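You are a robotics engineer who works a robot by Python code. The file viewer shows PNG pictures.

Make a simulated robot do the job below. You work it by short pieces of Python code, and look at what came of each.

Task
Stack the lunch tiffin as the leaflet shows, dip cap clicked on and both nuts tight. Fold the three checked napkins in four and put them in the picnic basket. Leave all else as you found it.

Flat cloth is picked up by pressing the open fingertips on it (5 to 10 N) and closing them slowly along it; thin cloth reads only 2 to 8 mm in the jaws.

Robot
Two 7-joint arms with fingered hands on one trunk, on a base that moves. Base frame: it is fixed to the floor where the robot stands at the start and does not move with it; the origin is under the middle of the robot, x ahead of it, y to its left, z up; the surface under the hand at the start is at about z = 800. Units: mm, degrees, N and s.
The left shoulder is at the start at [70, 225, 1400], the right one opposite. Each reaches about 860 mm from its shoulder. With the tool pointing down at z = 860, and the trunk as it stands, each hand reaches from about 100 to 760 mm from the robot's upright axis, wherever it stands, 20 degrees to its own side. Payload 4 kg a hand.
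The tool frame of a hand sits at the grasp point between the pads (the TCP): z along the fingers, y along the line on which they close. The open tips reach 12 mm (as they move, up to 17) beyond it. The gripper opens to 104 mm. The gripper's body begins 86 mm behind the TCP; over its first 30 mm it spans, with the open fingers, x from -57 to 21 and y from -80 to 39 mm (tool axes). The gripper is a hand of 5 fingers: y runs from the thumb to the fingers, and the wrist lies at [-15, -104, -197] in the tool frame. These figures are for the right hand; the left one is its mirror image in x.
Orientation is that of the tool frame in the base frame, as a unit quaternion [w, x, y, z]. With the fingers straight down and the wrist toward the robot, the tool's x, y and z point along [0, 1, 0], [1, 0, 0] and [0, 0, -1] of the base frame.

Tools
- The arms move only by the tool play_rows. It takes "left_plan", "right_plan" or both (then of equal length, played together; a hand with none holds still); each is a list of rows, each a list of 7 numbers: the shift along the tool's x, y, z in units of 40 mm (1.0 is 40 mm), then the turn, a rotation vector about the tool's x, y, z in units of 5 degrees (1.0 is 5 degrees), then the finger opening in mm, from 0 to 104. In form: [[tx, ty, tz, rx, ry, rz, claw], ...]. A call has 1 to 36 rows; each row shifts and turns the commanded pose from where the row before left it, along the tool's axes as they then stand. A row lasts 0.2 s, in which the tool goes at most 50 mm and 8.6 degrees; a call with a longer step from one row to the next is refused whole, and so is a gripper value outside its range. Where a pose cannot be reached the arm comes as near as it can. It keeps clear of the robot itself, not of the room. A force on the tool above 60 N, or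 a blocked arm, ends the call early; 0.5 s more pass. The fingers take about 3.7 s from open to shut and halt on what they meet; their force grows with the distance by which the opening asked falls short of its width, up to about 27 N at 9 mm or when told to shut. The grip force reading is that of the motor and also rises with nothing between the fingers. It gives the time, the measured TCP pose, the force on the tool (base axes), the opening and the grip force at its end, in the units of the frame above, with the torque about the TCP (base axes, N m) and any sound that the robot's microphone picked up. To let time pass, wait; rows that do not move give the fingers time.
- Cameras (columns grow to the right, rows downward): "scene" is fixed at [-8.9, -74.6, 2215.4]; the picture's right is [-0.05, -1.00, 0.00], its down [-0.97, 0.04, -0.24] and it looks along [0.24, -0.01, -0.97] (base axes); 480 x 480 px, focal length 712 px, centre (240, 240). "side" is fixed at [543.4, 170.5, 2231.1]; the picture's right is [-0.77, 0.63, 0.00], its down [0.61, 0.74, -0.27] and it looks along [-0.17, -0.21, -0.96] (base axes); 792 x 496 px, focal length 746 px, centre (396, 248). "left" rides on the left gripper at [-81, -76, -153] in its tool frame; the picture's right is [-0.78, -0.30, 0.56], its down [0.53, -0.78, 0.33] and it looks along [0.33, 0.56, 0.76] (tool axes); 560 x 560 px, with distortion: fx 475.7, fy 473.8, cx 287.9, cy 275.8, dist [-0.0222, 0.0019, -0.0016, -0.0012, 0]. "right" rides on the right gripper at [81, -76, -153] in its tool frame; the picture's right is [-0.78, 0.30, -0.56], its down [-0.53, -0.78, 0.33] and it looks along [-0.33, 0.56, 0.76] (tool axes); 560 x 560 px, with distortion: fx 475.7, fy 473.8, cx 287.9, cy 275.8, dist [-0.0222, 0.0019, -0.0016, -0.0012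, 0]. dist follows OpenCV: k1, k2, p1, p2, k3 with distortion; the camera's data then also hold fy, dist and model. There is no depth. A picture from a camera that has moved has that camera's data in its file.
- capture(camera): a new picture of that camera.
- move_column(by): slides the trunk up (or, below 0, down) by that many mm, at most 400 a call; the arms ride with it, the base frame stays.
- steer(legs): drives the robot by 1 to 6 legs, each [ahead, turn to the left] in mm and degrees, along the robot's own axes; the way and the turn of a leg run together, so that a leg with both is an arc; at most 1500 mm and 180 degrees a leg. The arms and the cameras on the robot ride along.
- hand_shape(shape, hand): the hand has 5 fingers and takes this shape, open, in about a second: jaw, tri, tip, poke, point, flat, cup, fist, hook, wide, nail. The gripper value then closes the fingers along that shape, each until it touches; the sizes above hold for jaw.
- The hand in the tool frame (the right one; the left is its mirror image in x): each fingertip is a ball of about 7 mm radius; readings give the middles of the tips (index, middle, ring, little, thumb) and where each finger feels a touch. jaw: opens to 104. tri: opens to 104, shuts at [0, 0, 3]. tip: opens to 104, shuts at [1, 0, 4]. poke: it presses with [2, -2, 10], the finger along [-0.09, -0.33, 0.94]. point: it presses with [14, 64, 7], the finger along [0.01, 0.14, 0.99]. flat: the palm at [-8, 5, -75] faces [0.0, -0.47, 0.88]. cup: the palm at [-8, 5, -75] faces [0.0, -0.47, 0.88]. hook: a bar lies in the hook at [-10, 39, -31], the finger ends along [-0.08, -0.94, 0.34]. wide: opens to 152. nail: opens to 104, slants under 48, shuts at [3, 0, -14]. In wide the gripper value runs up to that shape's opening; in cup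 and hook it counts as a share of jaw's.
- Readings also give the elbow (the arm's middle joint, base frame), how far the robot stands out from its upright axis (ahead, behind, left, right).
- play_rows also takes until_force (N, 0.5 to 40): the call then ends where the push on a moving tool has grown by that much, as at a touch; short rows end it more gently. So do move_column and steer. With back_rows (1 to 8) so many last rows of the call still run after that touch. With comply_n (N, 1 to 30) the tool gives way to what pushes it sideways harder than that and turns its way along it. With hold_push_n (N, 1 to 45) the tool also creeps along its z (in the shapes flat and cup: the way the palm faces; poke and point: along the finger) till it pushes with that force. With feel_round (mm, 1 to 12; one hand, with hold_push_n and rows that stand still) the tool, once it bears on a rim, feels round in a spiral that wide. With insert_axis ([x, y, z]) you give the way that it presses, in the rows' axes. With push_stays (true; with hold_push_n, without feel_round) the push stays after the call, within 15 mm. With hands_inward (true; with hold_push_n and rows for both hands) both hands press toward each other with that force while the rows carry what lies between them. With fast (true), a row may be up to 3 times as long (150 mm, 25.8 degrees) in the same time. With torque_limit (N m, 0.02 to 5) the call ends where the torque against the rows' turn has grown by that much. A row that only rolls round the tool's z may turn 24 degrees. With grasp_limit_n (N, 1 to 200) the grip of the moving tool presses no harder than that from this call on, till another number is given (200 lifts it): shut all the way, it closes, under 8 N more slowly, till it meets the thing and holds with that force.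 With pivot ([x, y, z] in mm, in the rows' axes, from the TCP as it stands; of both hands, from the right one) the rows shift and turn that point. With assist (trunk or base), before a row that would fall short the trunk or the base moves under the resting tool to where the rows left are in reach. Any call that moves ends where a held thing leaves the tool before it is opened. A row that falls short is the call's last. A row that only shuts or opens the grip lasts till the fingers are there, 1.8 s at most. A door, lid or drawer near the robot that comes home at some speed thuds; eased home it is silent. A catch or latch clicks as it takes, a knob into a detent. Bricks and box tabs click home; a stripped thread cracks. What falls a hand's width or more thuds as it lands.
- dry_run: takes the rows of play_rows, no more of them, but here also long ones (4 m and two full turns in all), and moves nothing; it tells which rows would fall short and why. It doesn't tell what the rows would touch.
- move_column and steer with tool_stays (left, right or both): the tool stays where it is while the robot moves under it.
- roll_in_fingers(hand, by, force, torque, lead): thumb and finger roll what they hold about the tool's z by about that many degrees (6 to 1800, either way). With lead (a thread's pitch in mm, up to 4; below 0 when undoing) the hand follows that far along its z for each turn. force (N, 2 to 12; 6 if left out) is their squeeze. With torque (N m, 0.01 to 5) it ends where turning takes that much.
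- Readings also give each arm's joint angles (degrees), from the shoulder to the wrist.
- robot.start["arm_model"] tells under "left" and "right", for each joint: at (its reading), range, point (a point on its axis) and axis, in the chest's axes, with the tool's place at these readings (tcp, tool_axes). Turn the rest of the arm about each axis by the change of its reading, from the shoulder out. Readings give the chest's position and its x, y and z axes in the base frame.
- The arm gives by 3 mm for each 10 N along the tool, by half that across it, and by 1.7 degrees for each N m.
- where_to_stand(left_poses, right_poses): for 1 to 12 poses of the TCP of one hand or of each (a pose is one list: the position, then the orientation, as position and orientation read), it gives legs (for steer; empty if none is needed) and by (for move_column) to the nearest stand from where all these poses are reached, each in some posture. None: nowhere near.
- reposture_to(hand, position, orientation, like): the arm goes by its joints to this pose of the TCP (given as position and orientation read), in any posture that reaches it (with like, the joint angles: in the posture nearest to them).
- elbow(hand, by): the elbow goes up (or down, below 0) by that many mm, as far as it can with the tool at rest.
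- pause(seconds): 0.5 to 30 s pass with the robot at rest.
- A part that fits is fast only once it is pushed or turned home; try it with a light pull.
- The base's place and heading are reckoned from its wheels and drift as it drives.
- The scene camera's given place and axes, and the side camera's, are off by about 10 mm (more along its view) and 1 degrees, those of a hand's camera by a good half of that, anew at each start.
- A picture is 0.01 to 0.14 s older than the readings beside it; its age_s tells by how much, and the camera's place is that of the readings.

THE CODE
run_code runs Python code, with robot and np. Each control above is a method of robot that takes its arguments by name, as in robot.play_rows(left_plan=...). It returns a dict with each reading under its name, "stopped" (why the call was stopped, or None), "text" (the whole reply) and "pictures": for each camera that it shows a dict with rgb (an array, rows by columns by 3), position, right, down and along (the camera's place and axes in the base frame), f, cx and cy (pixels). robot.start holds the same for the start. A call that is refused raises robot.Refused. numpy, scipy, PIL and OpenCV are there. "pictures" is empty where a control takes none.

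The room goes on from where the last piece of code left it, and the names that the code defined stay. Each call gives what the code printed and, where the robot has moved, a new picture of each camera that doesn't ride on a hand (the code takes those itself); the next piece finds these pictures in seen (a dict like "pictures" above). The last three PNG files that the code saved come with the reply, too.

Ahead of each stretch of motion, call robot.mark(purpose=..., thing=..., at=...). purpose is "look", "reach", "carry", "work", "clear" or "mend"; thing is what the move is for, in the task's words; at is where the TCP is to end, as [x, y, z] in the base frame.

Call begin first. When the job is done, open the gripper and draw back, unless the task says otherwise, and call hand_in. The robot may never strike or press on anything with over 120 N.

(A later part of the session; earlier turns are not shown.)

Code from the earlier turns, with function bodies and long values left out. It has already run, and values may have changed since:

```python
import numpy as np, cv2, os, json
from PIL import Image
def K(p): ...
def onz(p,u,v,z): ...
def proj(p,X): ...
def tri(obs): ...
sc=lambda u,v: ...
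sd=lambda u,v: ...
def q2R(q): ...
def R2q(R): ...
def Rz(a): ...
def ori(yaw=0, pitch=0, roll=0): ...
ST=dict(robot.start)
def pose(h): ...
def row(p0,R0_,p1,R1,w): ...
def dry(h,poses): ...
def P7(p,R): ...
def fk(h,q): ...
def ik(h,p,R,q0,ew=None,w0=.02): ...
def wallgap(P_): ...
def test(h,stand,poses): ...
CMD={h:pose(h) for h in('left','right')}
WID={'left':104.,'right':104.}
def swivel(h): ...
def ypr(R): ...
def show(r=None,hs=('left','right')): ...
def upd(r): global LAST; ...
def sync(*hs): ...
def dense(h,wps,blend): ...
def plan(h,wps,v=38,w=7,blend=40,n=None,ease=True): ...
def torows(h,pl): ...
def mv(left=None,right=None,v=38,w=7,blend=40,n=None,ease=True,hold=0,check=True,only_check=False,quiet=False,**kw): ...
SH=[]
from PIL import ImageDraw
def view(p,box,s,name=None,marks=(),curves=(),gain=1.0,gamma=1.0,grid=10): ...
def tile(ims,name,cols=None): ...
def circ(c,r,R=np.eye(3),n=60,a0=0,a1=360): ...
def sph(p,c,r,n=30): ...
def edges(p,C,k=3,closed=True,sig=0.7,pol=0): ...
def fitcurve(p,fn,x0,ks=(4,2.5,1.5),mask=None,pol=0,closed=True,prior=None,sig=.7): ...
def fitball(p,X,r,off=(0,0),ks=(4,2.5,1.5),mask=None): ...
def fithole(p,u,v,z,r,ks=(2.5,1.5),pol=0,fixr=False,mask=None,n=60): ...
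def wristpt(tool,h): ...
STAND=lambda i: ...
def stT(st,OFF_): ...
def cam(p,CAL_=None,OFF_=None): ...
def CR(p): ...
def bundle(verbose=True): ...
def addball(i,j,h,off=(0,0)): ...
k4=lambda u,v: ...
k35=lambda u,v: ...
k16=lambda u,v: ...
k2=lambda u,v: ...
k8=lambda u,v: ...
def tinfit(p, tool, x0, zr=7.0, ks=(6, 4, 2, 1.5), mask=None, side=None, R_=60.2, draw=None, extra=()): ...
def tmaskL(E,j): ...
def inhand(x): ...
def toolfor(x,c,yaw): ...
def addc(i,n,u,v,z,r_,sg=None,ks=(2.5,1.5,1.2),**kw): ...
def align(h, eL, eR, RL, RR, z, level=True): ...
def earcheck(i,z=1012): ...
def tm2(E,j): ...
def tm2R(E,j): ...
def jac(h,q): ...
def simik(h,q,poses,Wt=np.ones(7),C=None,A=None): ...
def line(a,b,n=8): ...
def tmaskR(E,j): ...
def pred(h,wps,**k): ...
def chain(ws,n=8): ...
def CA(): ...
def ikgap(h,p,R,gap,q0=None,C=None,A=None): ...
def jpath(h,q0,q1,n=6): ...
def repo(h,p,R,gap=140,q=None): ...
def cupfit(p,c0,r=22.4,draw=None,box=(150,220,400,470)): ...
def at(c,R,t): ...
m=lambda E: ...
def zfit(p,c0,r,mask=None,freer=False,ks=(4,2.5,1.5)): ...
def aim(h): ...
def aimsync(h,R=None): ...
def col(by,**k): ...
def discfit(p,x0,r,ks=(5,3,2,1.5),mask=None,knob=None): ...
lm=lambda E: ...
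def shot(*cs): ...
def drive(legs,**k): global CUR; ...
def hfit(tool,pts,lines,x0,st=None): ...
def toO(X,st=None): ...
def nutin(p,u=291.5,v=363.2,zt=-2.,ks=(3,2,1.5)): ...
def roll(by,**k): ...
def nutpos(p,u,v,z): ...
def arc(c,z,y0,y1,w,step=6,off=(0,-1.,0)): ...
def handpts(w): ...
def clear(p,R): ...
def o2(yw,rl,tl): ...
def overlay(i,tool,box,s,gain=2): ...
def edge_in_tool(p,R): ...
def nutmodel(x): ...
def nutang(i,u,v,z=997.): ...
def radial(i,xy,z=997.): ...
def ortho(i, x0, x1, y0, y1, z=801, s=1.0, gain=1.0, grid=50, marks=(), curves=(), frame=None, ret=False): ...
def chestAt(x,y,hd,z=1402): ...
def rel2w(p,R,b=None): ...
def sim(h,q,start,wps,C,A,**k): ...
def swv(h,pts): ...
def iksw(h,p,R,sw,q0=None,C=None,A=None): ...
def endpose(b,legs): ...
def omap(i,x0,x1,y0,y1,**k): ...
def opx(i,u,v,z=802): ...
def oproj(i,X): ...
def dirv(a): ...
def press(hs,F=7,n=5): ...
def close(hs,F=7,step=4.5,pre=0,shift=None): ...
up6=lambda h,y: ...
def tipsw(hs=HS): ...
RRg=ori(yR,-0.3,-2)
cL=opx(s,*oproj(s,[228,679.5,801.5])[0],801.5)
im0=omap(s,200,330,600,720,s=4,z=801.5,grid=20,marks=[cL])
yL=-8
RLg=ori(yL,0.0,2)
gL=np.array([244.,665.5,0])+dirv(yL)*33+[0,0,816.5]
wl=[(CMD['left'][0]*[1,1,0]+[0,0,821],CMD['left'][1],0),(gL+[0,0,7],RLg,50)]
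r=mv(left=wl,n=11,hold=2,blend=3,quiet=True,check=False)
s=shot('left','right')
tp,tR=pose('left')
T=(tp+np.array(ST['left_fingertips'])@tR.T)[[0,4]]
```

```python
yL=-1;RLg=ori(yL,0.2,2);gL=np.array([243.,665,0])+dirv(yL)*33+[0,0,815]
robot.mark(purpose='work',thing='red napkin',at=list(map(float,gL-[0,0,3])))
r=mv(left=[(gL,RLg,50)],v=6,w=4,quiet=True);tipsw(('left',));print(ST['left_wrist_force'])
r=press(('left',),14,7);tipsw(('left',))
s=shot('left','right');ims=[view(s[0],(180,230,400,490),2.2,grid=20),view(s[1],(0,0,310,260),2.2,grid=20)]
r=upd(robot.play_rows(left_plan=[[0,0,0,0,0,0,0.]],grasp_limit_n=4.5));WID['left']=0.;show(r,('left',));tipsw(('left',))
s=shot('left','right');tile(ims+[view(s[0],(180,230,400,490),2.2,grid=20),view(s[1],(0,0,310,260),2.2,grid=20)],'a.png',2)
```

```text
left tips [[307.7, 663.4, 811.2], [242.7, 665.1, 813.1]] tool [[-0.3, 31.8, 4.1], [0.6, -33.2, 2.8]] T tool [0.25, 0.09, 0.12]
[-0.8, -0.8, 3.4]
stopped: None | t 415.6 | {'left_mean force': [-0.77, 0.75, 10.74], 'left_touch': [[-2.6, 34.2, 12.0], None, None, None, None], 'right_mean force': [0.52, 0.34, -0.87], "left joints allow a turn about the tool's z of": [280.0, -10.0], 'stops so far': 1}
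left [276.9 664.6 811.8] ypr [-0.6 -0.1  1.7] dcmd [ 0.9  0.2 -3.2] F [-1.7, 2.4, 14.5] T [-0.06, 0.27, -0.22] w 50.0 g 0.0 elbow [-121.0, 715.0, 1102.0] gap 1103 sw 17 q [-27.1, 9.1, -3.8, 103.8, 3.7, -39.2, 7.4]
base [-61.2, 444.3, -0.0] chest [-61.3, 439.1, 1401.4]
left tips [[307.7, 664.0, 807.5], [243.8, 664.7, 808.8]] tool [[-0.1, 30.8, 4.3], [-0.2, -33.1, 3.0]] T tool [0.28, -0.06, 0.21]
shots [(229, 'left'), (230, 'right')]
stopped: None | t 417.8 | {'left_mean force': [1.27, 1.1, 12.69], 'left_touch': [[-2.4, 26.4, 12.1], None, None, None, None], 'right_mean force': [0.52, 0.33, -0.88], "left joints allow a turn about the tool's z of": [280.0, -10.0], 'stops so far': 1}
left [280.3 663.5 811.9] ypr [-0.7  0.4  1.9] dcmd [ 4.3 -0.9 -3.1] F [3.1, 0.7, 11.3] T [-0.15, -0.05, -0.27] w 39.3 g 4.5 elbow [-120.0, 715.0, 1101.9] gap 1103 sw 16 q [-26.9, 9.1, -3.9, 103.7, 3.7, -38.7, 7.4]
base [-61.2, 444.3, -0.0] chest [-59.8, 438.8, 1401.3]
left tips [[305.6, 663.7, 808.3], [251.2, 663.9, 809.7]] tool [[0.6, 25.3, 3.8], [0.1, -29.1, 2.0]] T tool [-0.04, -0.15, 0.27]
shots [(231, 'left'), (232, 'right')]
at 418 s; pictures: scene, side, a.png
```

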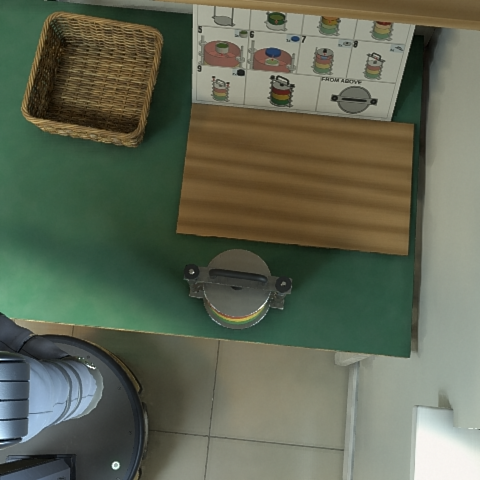

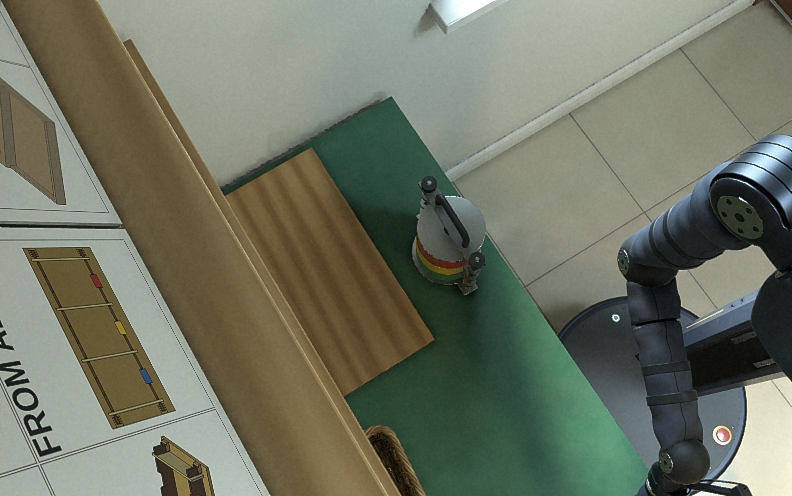

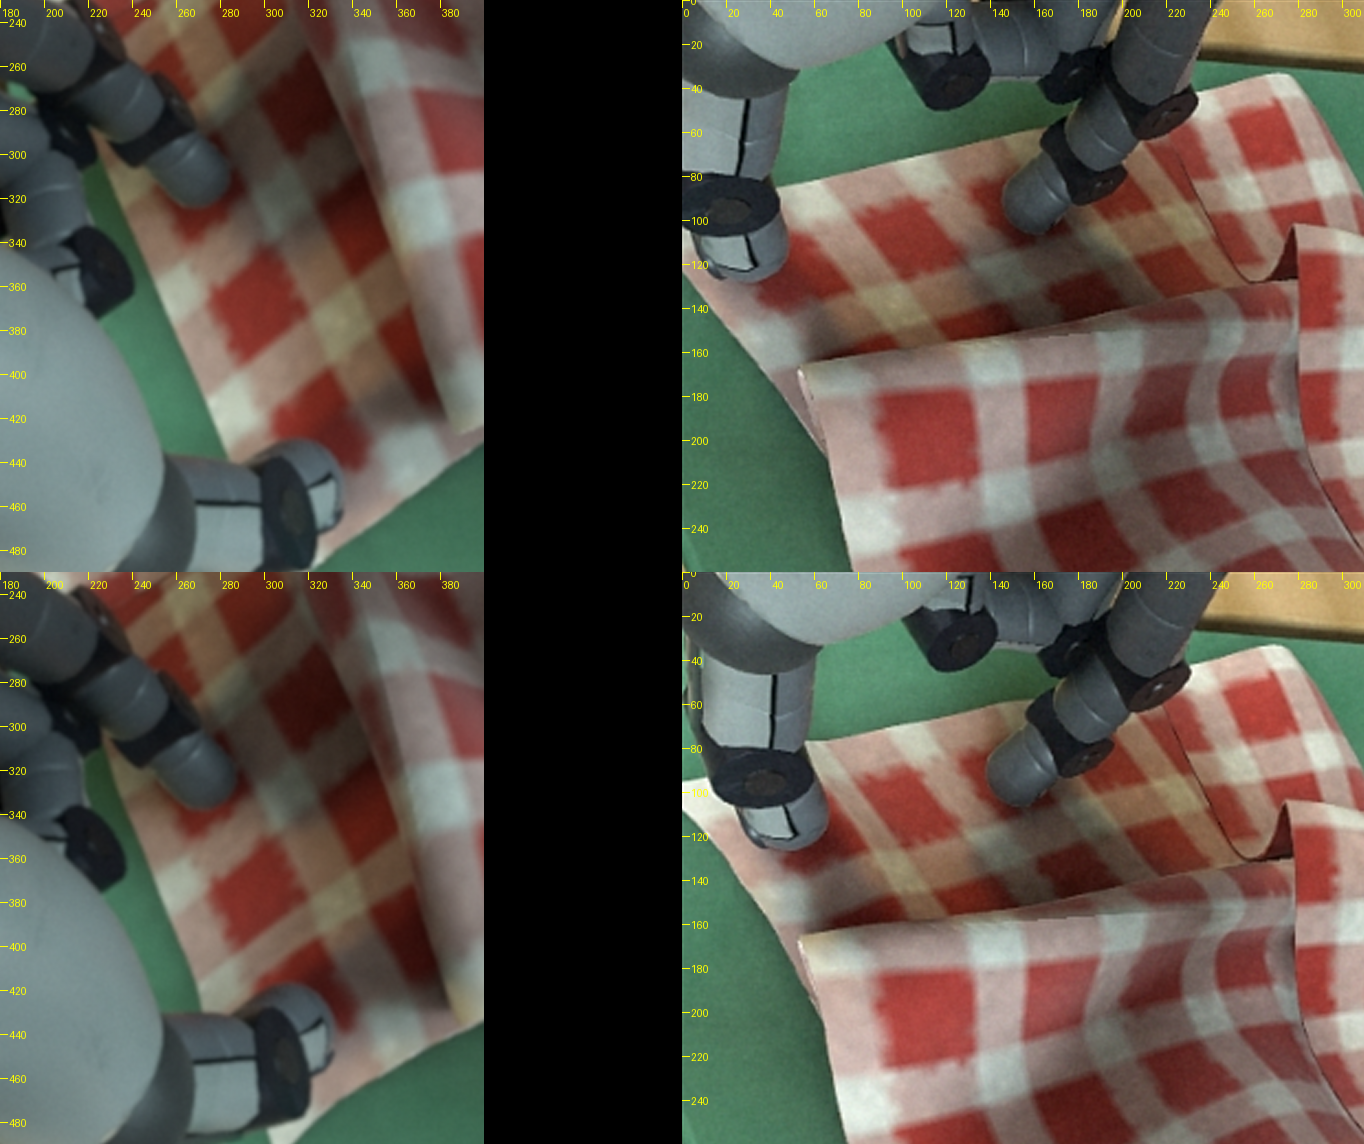

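```python
r=upd(robot.play_rows(left_plan=[[0,0,0,0,0,0,0.]]*4,grasp_limit_n=5.5));show(r,('left',));tipsw(('left',))
s=shot('left','right');tile([view(s[0],(180,230,400,490),3,grid=20),view(s[1],(0,0,310,260),3,grid=20)],'a.png',2)
```

```text
stopped: None | t 422.4 | {'left_mean force': [4.42, 1.03, 10.24], 'left_touch': [[-2.5, 14.7, 12.0], None, None, None, None], 'right_mean force': [0.49, 0.3, -0.89], "left joints allow a turn about the tool's z of": [280.0, -10.0], 'stops so far': 1}
left [281.1 663.7 812. ] ypr [-0.7  0.5  1.8] dcmd [ 5.1 -0.7 -3. ] F [4.5, 1.0, 11.0] T [-0.12, -0.08, -0.21] w 18.6 g 5.4 elbow [-120.0, 715.0, 1101.0] gap 1103 sw 16 q [-26.8, 9.0, -3.9, 103.6, 3.7, -38.7, 7.4]
base [-61.2, 444.3, -0.0] chest [-59.7, 439.0, 1401.4]
left tips [[294.8, 662.9, 808.5], [265.0, 663.2, 810.0]] tool [[-0.5, 13.7, 3.6], [-0.6, -16.1, 1.9]] T tool [-0.07, -0.12, 0.21]
shots [(233, 'left'), (234, 'right')]
at 422 s; pictures: scene, side, a.png
```

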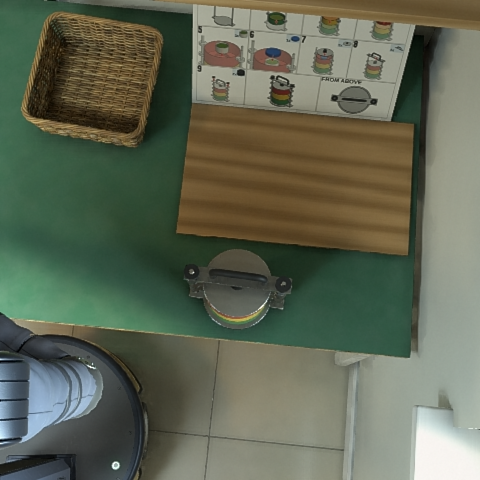

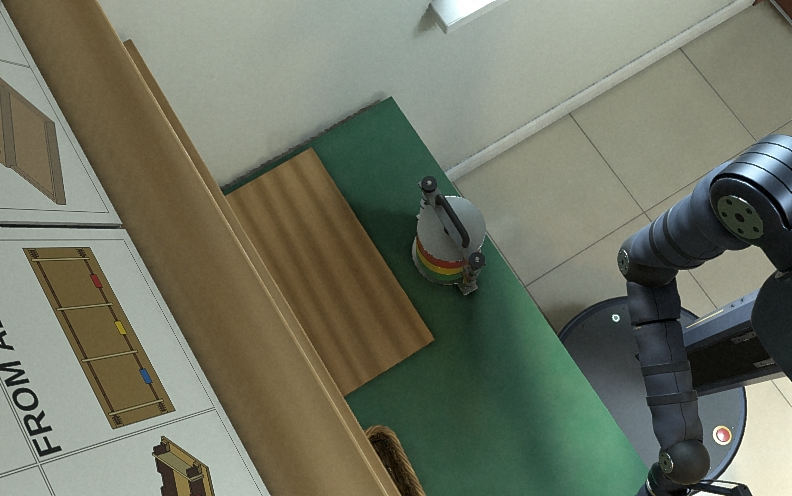

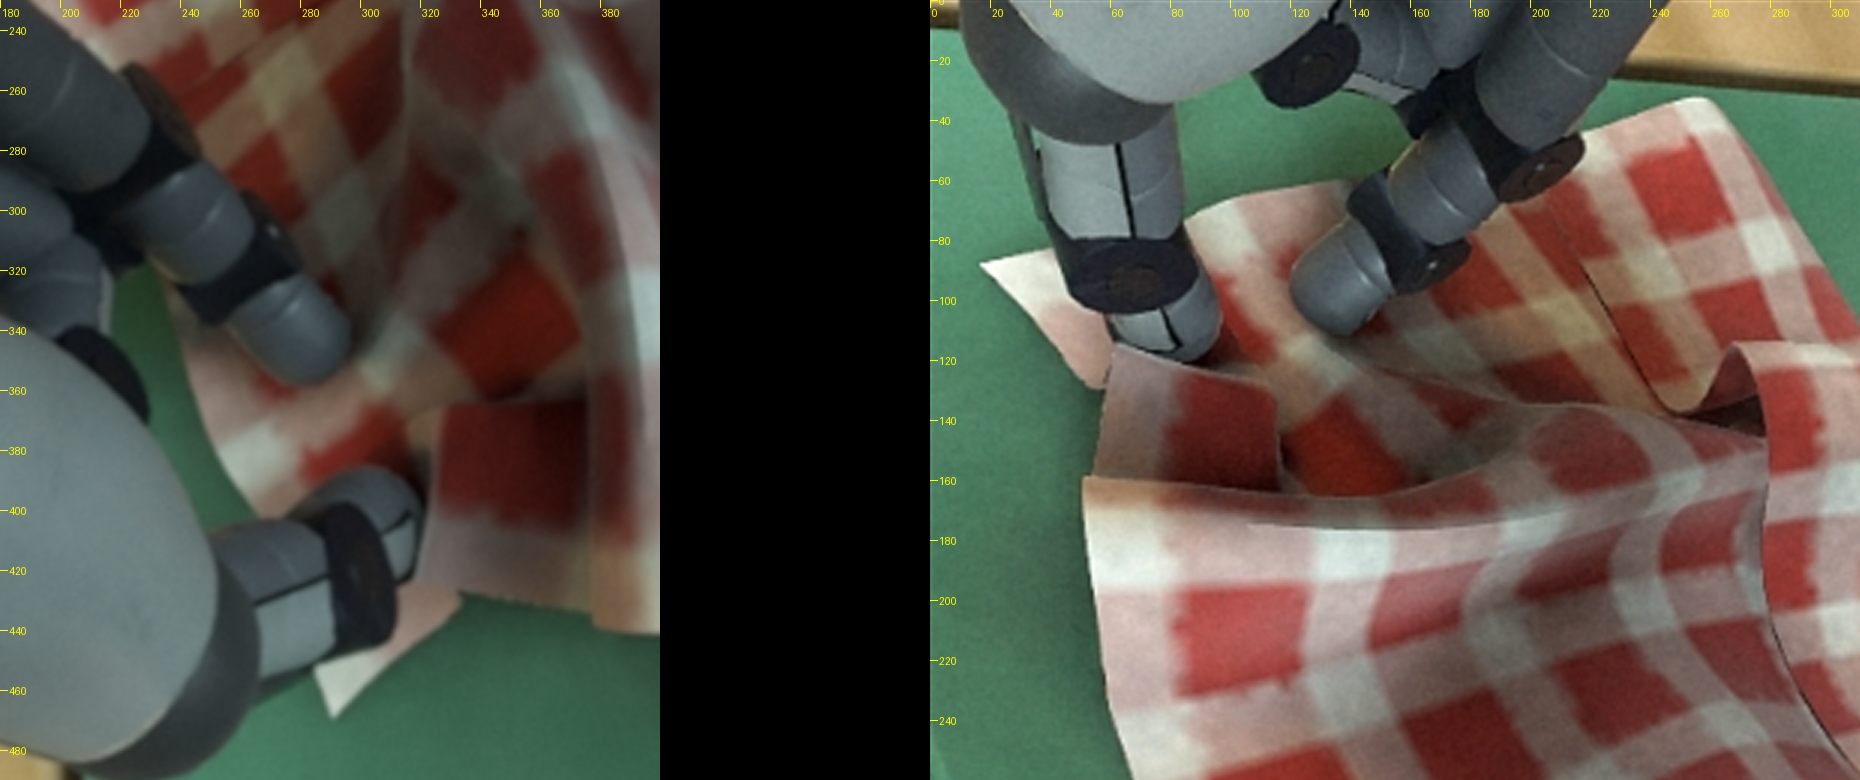

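```python
r=upd(robot.play_rows(left_plan=[[0,0,0,0,0,0,0.]]*3,grasp_limit_n=6.5));show(r,('left',));tipsw(('left',))
s=shot('left','right');tile([view(s[0],(180,260,420,490),3.2,grid=20,gain=1.4),view(s[1],(0,0,260,230),3.2,grid=20)],'a.png',2)
```

```text
stopped: None | t 424.6 | {'left_mean force': [2.51, 0.75, 11.36], 'right_mean force': [0.5, 0.27, -0.89], "left joints allow a turn about the tool's z of": [280.0, -10.0], 'stops so far': 1}
left [278.5 663.6 811.2] ypr [-0.6  0.   1.8] dcmd [ 2.5 -0.8 -3.8] F [0.3, -0.7, 10.8] T [0.1, 0.0, -0.17] w 3.2 g 6.8 elbow [-120.0, 715.0, 1101.0] gap 1103 sw 16 q [-26.9, 9.1, -3.9, 103.6, 3.7, -39.2, 7.4]
base [-61.3, 444.3, -0.0] chest [-60.6, 438.9, 1401.3]
left tips [[279.8, 661.4, 808.4], [271.0, 663.2, 810.6]] tool [[-2.1, 1.3, 2.9], [-0.5, -7.5, 0.6]] T tool [0.01, 0.1, 0.17]
shots [(235, 'left'), (236, 'right')]
at 425 s; pictures: scene, side, a.png
```

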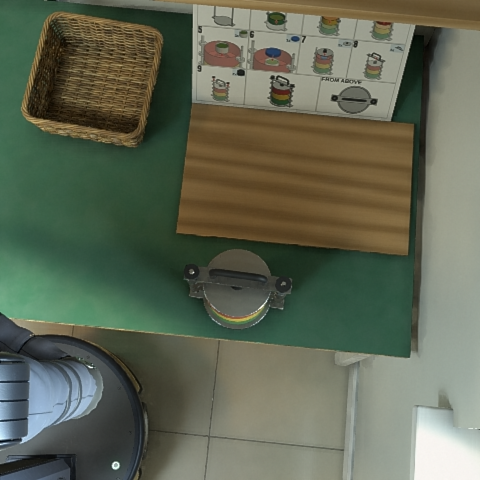

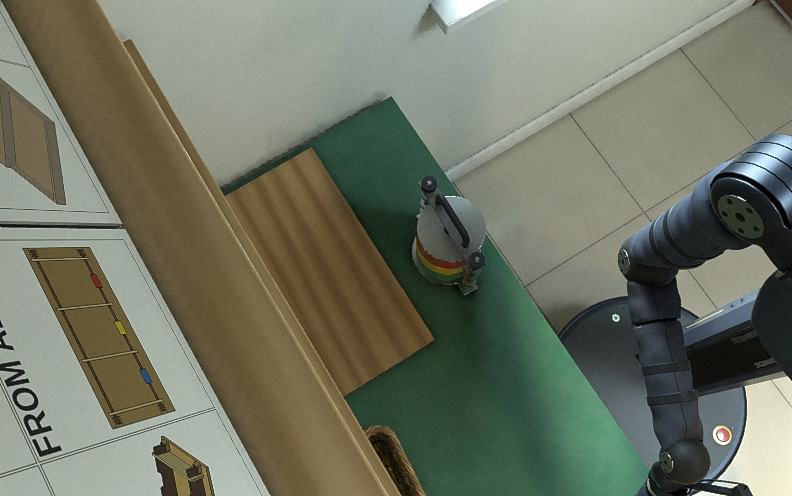

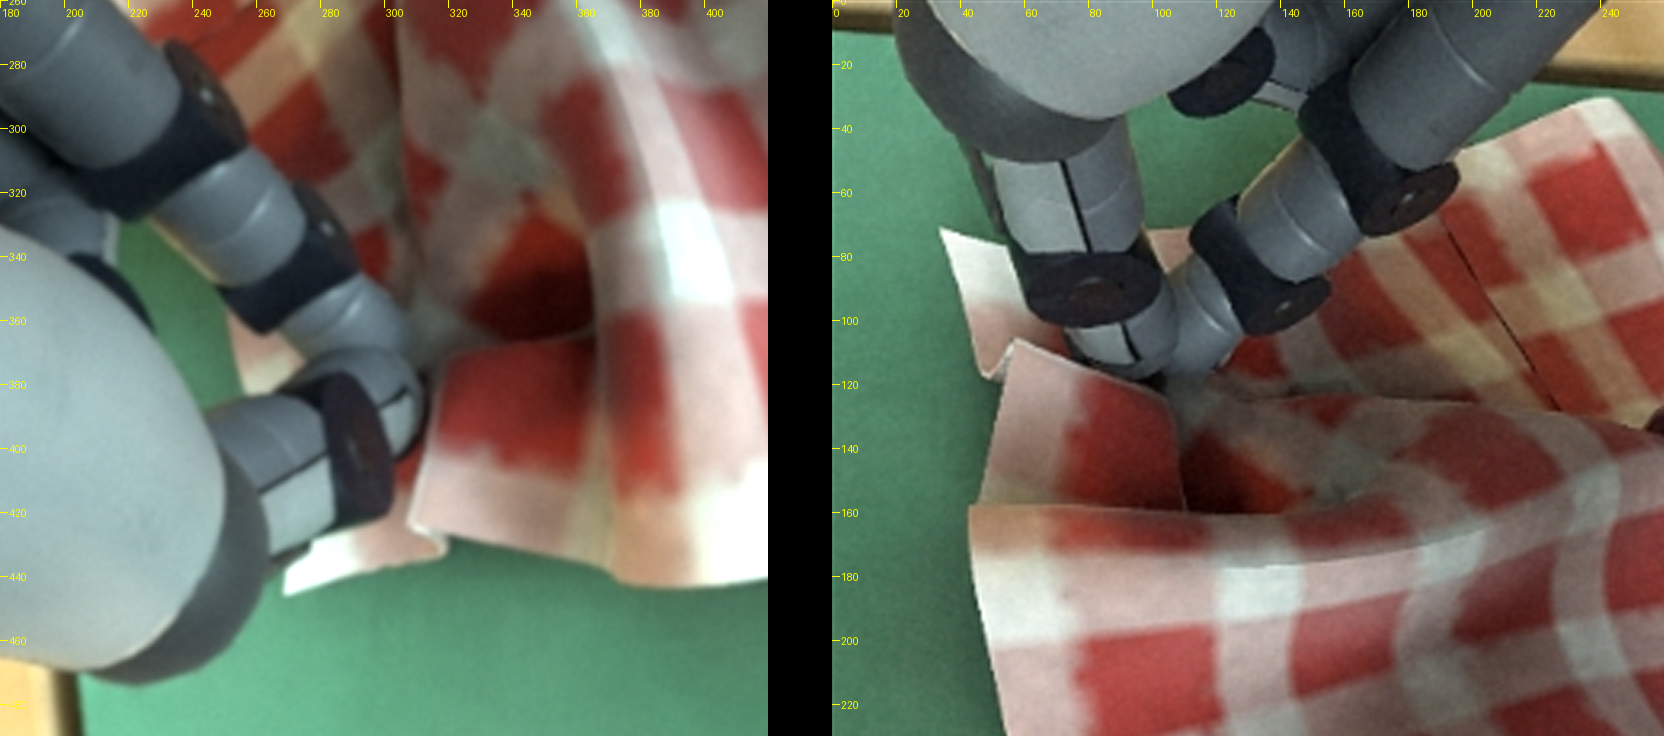

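```python
aimsync('left',RLg);print(CMD['left'][0])
tgt=CMD['left'][0]*[1,1,0]+[0,6,838]
robot.mark(purpose='carry',thing='red napkin',at=list(map(float,tgt)))
r=mv(left=[(tgt,RLg,0)],v=7,grasp_limit_n=12);tipsw(('left',))
s=shot('left','right');tile([view(s[0],(180,260,420,490),3.2,grid=20,gain=1.4),view(s[1],(0,0,260,230),3.2,grid=20)],'a.png',2)
```

```text
[276.  664.  806.1]
stopped: stopped in row 4 (left hand): the held thing left the tool; the commanded pose is now the measured one | t 429.0 | {"left joints allow a turn about the tool's z of": [280.0, -20.0], 'stops so far': 1, 'stopped in row 4 (left hand)': 'the held thing left the tool; the commanded pose is now the measured one'}
left [275.2 667.  822.8] ypr [-0.6 -0.6  1.7] dcmd [0. 0. 0.] F [-1.6, -2.4, -0.2] T [0.25, -0.23, 0.0] w 0.0 g 12.0 elbow [-122.0, 733.0, 1106.0] gap 1121 sw 21 q [-27.6, 12.4, -5.7, 106.5, 3.1, -41.5, 11.8]
base [-61.2, 444.3, -0.0] chest [-59.9, 439.1, 1401.5]
left tips [[275.5, 663.3, 819.6], [267.6, 667.6, 821.0]] tool [[-3.6, 0.4, 3.3], [0.6, -7.6, 1.9]] T tool [-0.23, 0.25, 0.0]
shots [(237, 'left'), (238, 'right')]
at 429 s; pictures: scene, side, a.png
```

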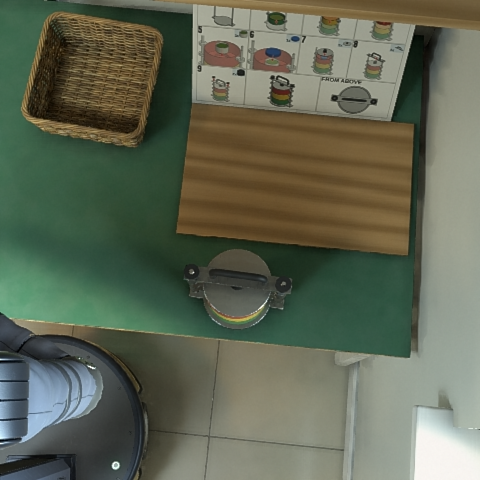

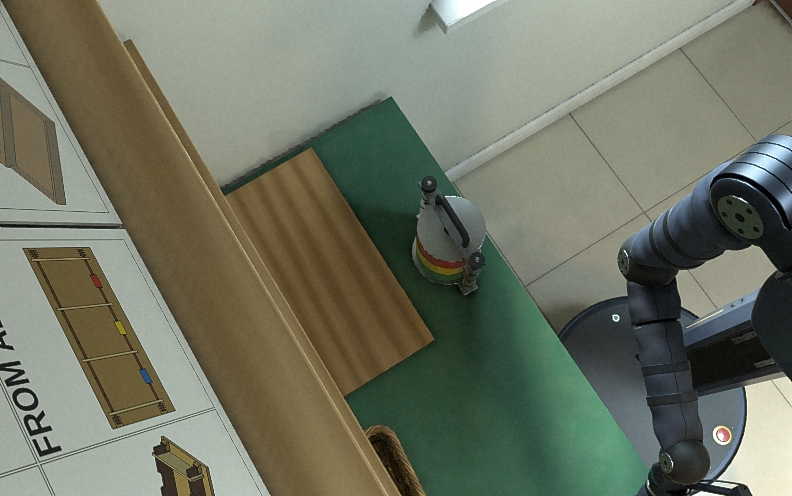

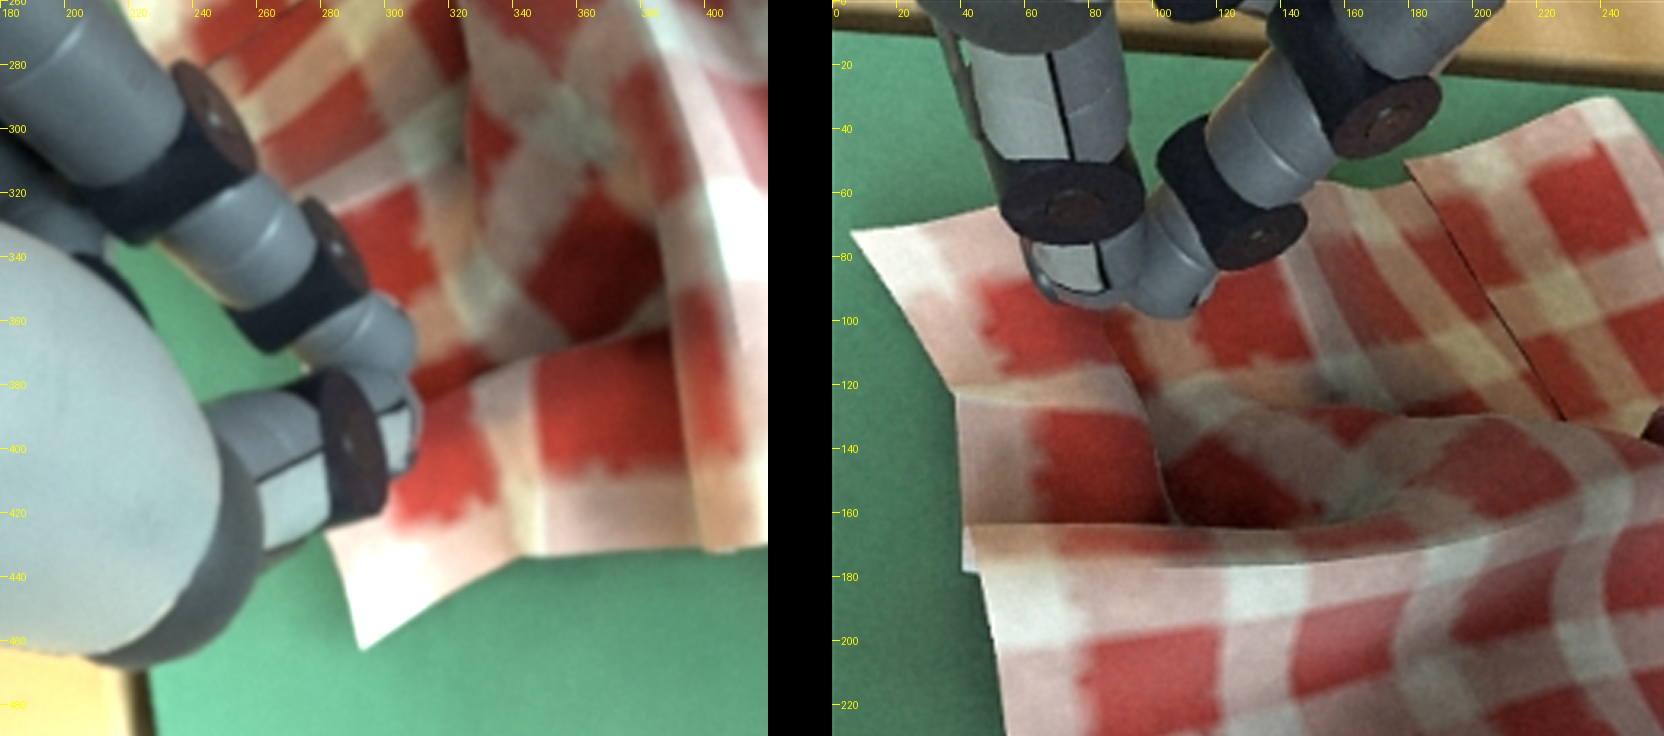

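```python
s=shot('left','right')
def tr2(a,b,s=None):
    s=s or SH[-2:];X,res=tri([(cam(s[0]),*a),(cam(s[1]),*b)]);return toO(X).round(1).tolist(),res
for n,a,b in (('corner',(292.5,462.5),(6,72)),('edge kink',(342,434),(39,122)),('sq1 near-left',(304,424),(46,97)),('sq2 near-left',(349,407),(62,132))): print(n,tr2(a,b))
tile([view(s[0],(100,150,560,560),1.9,grid=20,gain=1.3),view(s[1],(0,0,460,460),1.7,grid=20)],'a.png',2)
```

```text
shots [(239, 'left'), (240, 'right')]
corner ([245.7, 687.5, 802.9], [0.1, 0.1])
edge kink ([247.1, 661.8, 802.9], [0.3, 0.3])
sq1 near-left ([263.6, 684.5, 786.1], [0.3, 0.3])
sq2 near-left ([255.3, 655.7, 801.4], [0.4, 0.4])
at 432 s; pictures: a.png
```

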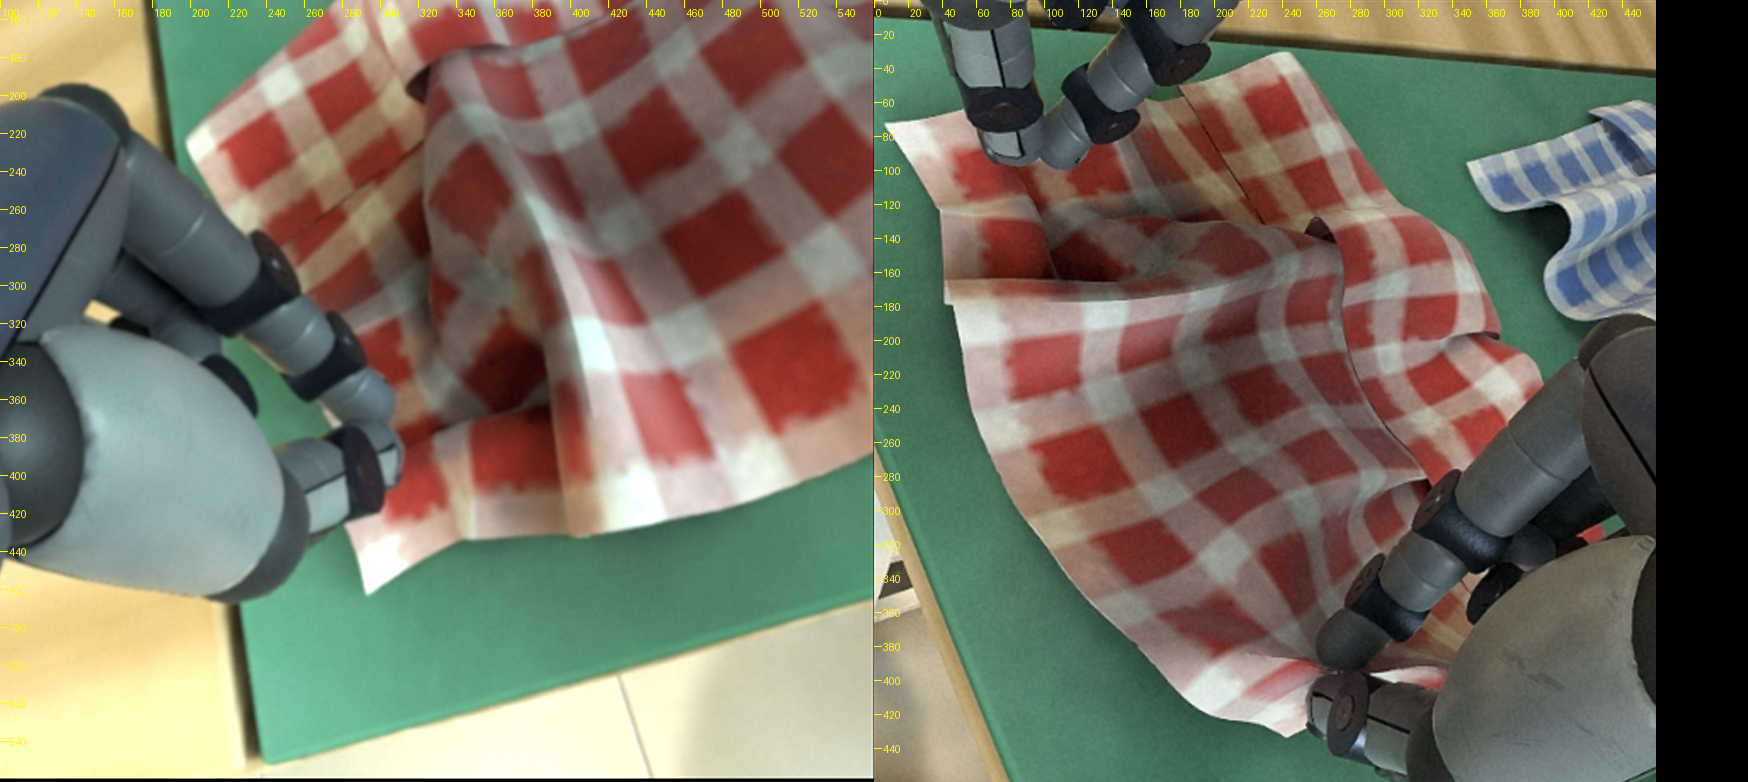

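```python
def feat(b):
    b=b.astype(np.float32)+8;l=np.log(b);return np.dstack([l[...,0]-l[...,1],l[...,2]-l[...,0],l.mean(2)*.7])
def stereo(ids,x0,x1,y0,y1,z0=798,z1=850,dz=1.5,s=1.5,win=5):
    zs=np.arange(z0,z1,dz);S=[];I=[]
    for z in zs:
        B=[omap(i,x0,x1,y0,y1,z=z,s=s,ret=True) for i in ids];I.append(B[-1])
        F=[cv2.GaussianBlur(feat(b),(0,0),.9*s) for b in B];G=lambda a:cv2.GaussianBlur(a,(0,0),win*s)
        sc=0
        for a,b in zip(F,F[1:]):
            ma,mb=G(a),G(b);sc=sc+(G(a*b)-ma*mb).sum(2)/np.sqrt(((G(a*a)-ma*ma).sum(2)+2e-4)*((G(b*b)-mb*mb).sum(2)+2e-4))
        S.append(sc/(len(F)-1))
    S=np.array(S);k=S.argmax(0);Z=zs[k];Q=S.max(0);T=np.take_along_axis(np.array(I),k[None,...,None],0)[0]
    return Z,Q,T
def showz(Z,Q,T,x0,x1,y0,y1,name,s=1.5,up=2,zr=(800,840),qmin=.7,marks=(),step=10):
    cm=cv2.applyColorMap(np.clip((Z-zr[0])/(zr[1]-zr[0])*255,0,255).astype(np.uint8),cv2.COLORMAP_TURBO)[...,::-1].copy();cm[Q<qmin]=0
    out=[]
    for k,a in enumerate((T,cm)):
        im=Image.fromarray(a).resize((a.shape[1]*up,a.shape[0]*up),Image.BICUBIC if k==0 else Image.NEAREST);d=ImageDraw.Draw(im);S_=s*up
        for x in range(int(np.ceil(x0/20)*20),int(x1),20): d.text((2,(x1-x)*S_-5),str(x),fill=(255,255,0))
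        for y in range(int(np.ceil(y0/20)*20),int(y1),20): d.text(((y1-y)*S_-8,2),str(y),fill=(255,255,0))
        if k==1 and step:
            for x in np.arange(np.ceil(x0/step)*step+step,x1-step,step):
                for y in np.arange(np.ceil(y0/step)*step+step,y1-step,step):
                    i,j=int((x1-x)*s),int((y1-y)*s)
                    if Q[i,j]>=qmin: d.text(((y1-y)*S_-5,(x1-x)*S_-5),str(int(round(Z[i,j]-800))),fill=(255,255,255))
        for m in marks:
            u,v=(y1-m[1])*S_,(x1-m[0])*S_;d.line([(u-6,v-6),(u+6,v+6)],fill=(255,0,255),width=2);d.line([(u-6,v+6),(u+6,v-6)],fill=(255,0,255),width=2)
        out.append(im)
    tile(out,name)
print(SH[239]['position'],SH[240]['position'])
Z,Q,T=stereo((239,240),215,440,490,720);showz(Z,Q,T,215,440,490,720,'a.png')
```

```text
[199.5 591.9 978.6] [169.1 543.6 994.2]
at 432 s; pictures: a.png
```

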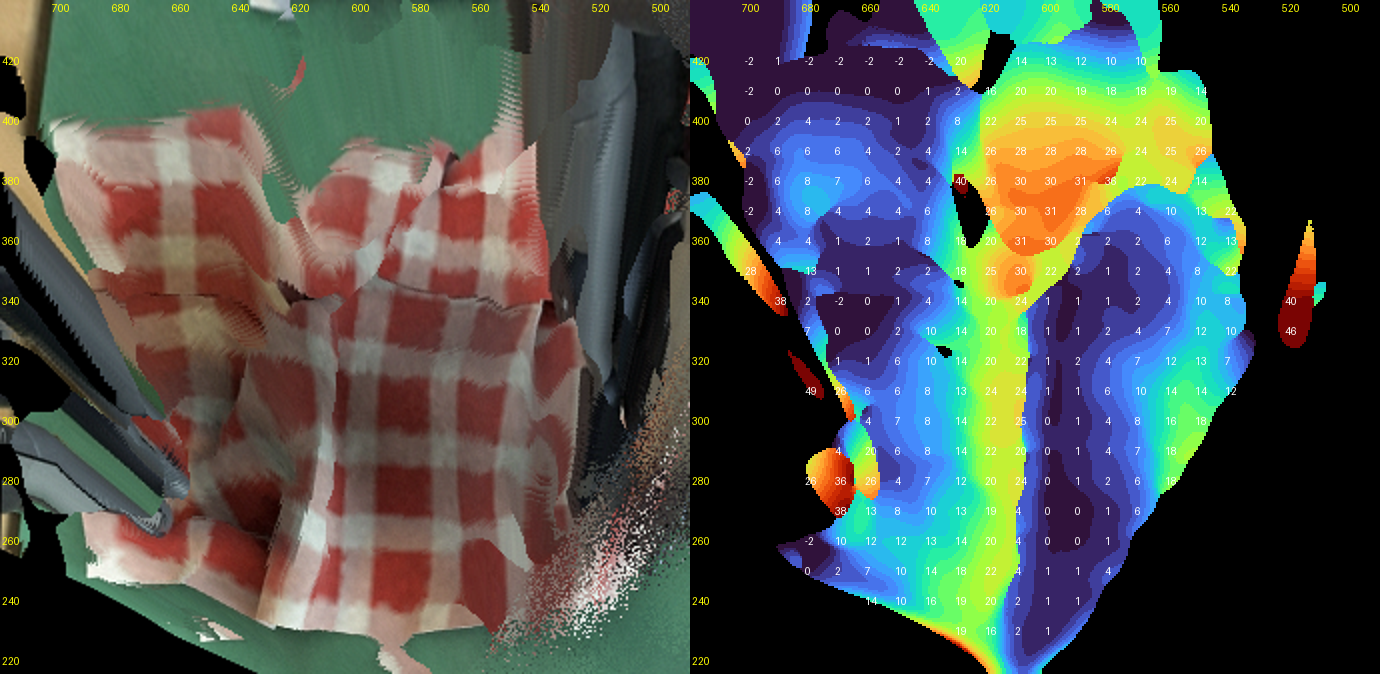

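```python
aimsync('left',RLg);aimsync('right',RRg)
yL=-4;RLg=ori(yL,0.6,2);gL=np.array([269.,660.5,816])
robot.mark(purpose='mend',thing='red napkin',at=list(map(float,gL-[0,0,4])))
r=mv(left=[(gL+[0,0,9],RLg,30),(gL+[0,0,6],RLg,34),(gL,RLg,34)],n=9,blend=2,quiet=True,check=False);tipsw(('left',))
r=press(('left',),8,5);tipsw(('left',))
s=shot('left','right');ims=[view(s[0],(200,280,420,490),2.6,grid=20,gain=1.3),view(s[1],(0,20,260,230),2.6,grid=20)]
r=upd(robot.play_rows(left_plan=[[0,0,0,0,0,0,0.]],grasp_limit_n=5));WID['left']=0.;show(r,('left',));tipsw(('left',))
s=shot('left','right');tile(ims+[view(s[0],(200,280,420,490),2.6,grid=20,gain=1.3),view(s[1],(0,20,260,230),2.6,grid=20)],'a.png',2)
```

```text
left tips [[293.2, 658.4, 814.6], [244.3, 661.6, 816.0]] tool [[-0.1, 23.9, 4.1], [0.1, -25.1, 2.9]] T tool [0.03, -0.18, 0.12]
stopped: None | t 439.2 | {'left_mean force': [-0.28, 0.34, 4.11], 'left_touch': [[-2.3, 24.5, 11.5], None, None, None, [-3.7, -27.5, 11.7]], 'right_mean force': [0.14, 0.31, -0.71], "left joints allow a turn about the tool's z of": [280.0, -20.0], 'stops so far': 1}
left [270.8 660.4 812.1] ypr [-3.4  0.1  1.7] dcmd [ 1.8 -0.1 -3.9] F [-0.8, 0.7, 7.1] T [-0.11, 0.0, -0.13] w 32.9 g 0.1 elbow [-122.0, 738.0, 1108.0] gap 1126 sw 23 q [-27.7, 13.4, -7.3, 104.4, 3.9, -38.1, 10.4]
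base [-61.2, 444.3, -0.0] chest [-60.3, 439.2, 1401.5]
left tips [[293.7, 658.7, 808.0], [245.8, 661.9, 809.1]] tool [[-0.2, 23.0, 4.2], [0.1, -25.1, 2.9]] T tool [-0.0, -0.11, 0.13]
shots [(241, 'left'), (242, 'right')]
stopped: None | t 441.9 | {'left_mean force': [-0.68, 0.55, 7.49], 'left_touch': [None, None, None, None, [-3.0, -6.3, 12.1]], 'right_mean force': [0.15, 0.33, -0.73], "left joints allow a turn about the tool's z of": [280.0, -20.0], 'stops so far': 1}
left [268.5 659.6 811.9] ypr [-3.5 -0.3  1.8] dcmd [-0.5 -0.9 -4.1] F [-2.5, 0.9, 7.6] T [-0.06, 0.26, -0.2] w 7.4 g 5.6 elbow [-123.0, 738.0, 1108.0] gap 1126 sw 22 q [-27.8, 13.4, -7.4, 104.5, 4.0, -38.5, 10.4]
base [-61.3, 444.3, -0.0] chest [-61.2, 439.0, 1401.5]
left tips [[282.5, 657.0, 808.7], [266.9, 659.4, 809.1]] tool [[-1.6, 14.1, 3.2], [-0.2, -1.6, 2.8]] T tool [0.26, -0.07, 0.19]
shots [(243, 'left'), (244, 'right')]
at 442 s; pictures: scene, side, a.png
```

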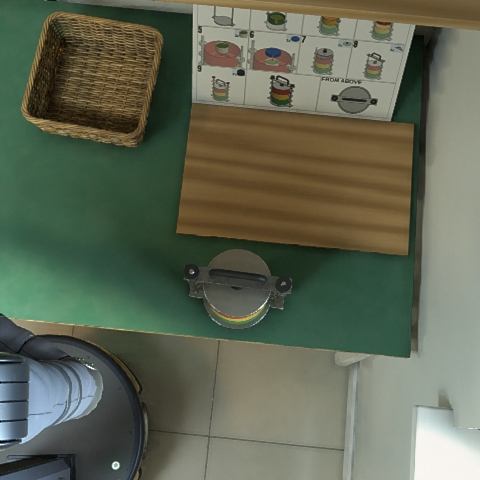

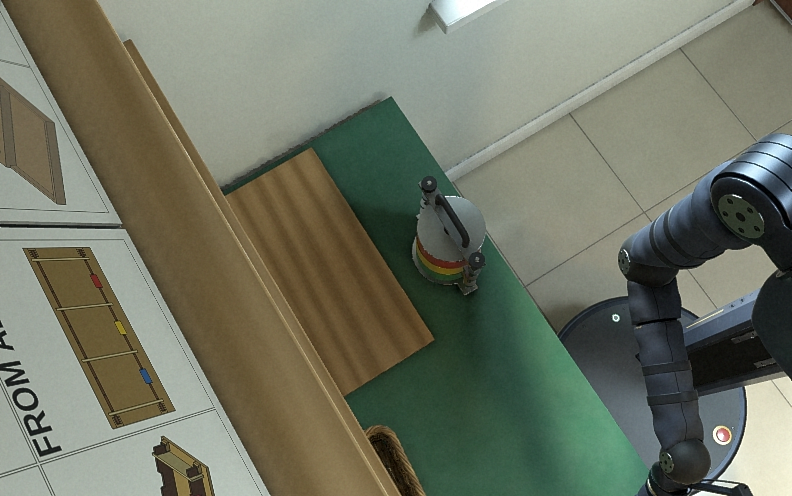

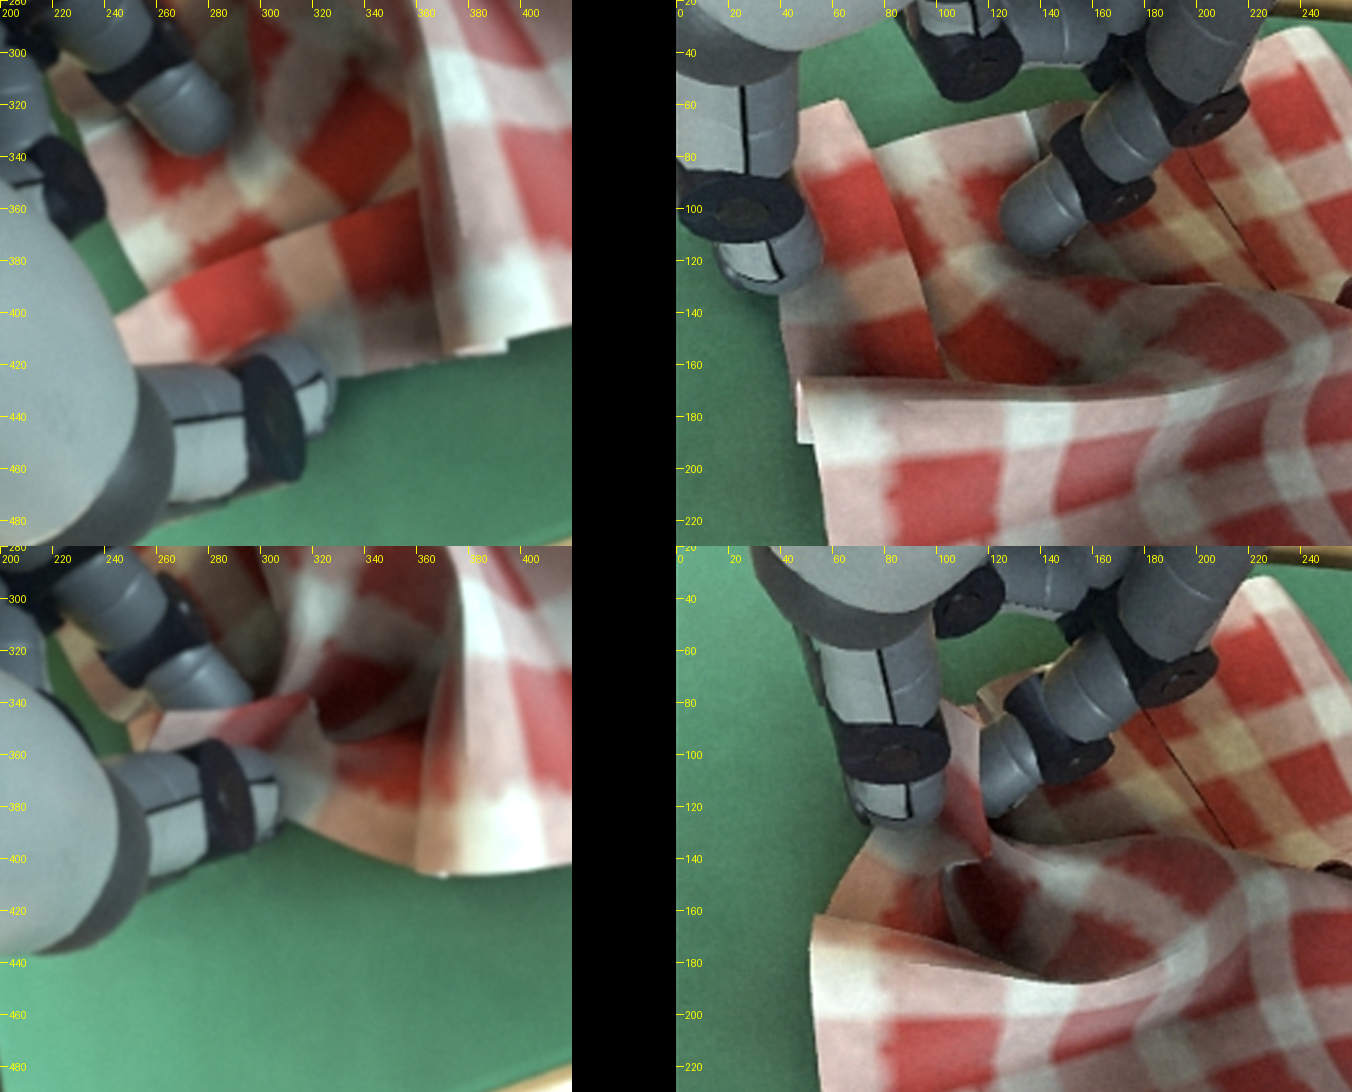

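```python
r=upd(robot.play_rows(left_plan=[[0,0,0,0,0,0,0.]],grasp_limit_n=12));tipsw(('left',))
aimsync('left',RLg);aimsync('right',RRg)
RLg=ori(-12,0,0)
tl=np.array([275,672,865.]);trr=np.array([283,512,865.])
robot.mark(purpose='carry',thing='red napkin',at=[380.,430.,1070.])
r=mv(left=[(CMD['left'][0]+[0,0,20],ori(-4,0,1),0),(tl,RLg,0)],right=[(trr,RRg,0)],v=12,blend=8);tipsw()
s=shot('left','right');tile([view(s[0],(0,0,560,560),1.4,grid=40,gain=1.1),view(s[1],(0,0,560,560),1.4,grid=40)],'a.png',2)
```

```text
left tips [[282.4, 657.6, 808.6], [267.6, 659.4, 809.2]] tool [[-1.1, 13.3, 3.4], [-0.2, -1.6, 2.8]] T tool [0.24, -0.0, 0.17]
stopped: None | t 447.9 | {"left joints allow a turn about the tool's z of": [270.0, -30.0], "right joints allow a turn about the tool's z of": [40.0, -180.0], 'stops so far': 1}
left [276.6 671.3 864.8] ypr [-11.7  -1.   -0.1] dcmd [ 1.6 -0.7 -0.2] F [0.1, 2.2, 0.4] T [-0.31, 0.15, -0.36] w 0.9 g 11.6 elbow [-114.0, 788.0, 1121.0] gap 1176 sw 35 q [-27.4, 22.5, -8.6, 114.4, 11.7, -47.1, 6.5]
right [282.9 512.  865.3] ypr [31.8 -0.3 -1.9] dcmd [-0.1  0.   0.3] F [0.7, -0.2, -1.4] T [0.02, 0.17, 0.0] w 0.0 g 14.0 elbow [40.0, 177.0, 1074.0] gap 591 sw 12 q [3.2, 9.5, -57.5, 97.8, -8.5, -58.1, 31.2]
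base [-61.2, 444.3, -0.0] chest [-59.8, 439.3, 1401.5]
left tips [[289.7, 668.2, 861.8], [275.4, 671.1, 860.9]] tool [[-0.4, 13.5, 2.8], [-0.5, -1.1, 3.9]] T tool [0.08, -0.33, 0.37]
right tips [[273.3, 510.1, 867.1], [266.7, 498.9, 863.8]] tool [[3.5, -9.2, -1.6], [-2.6, -20.7, 1.5]] T tool [0.13, 0.11, 0.0]
shots [(245, 'left'), (246, 'right')]
at 448 s; pictures: scene, side, a.png
```

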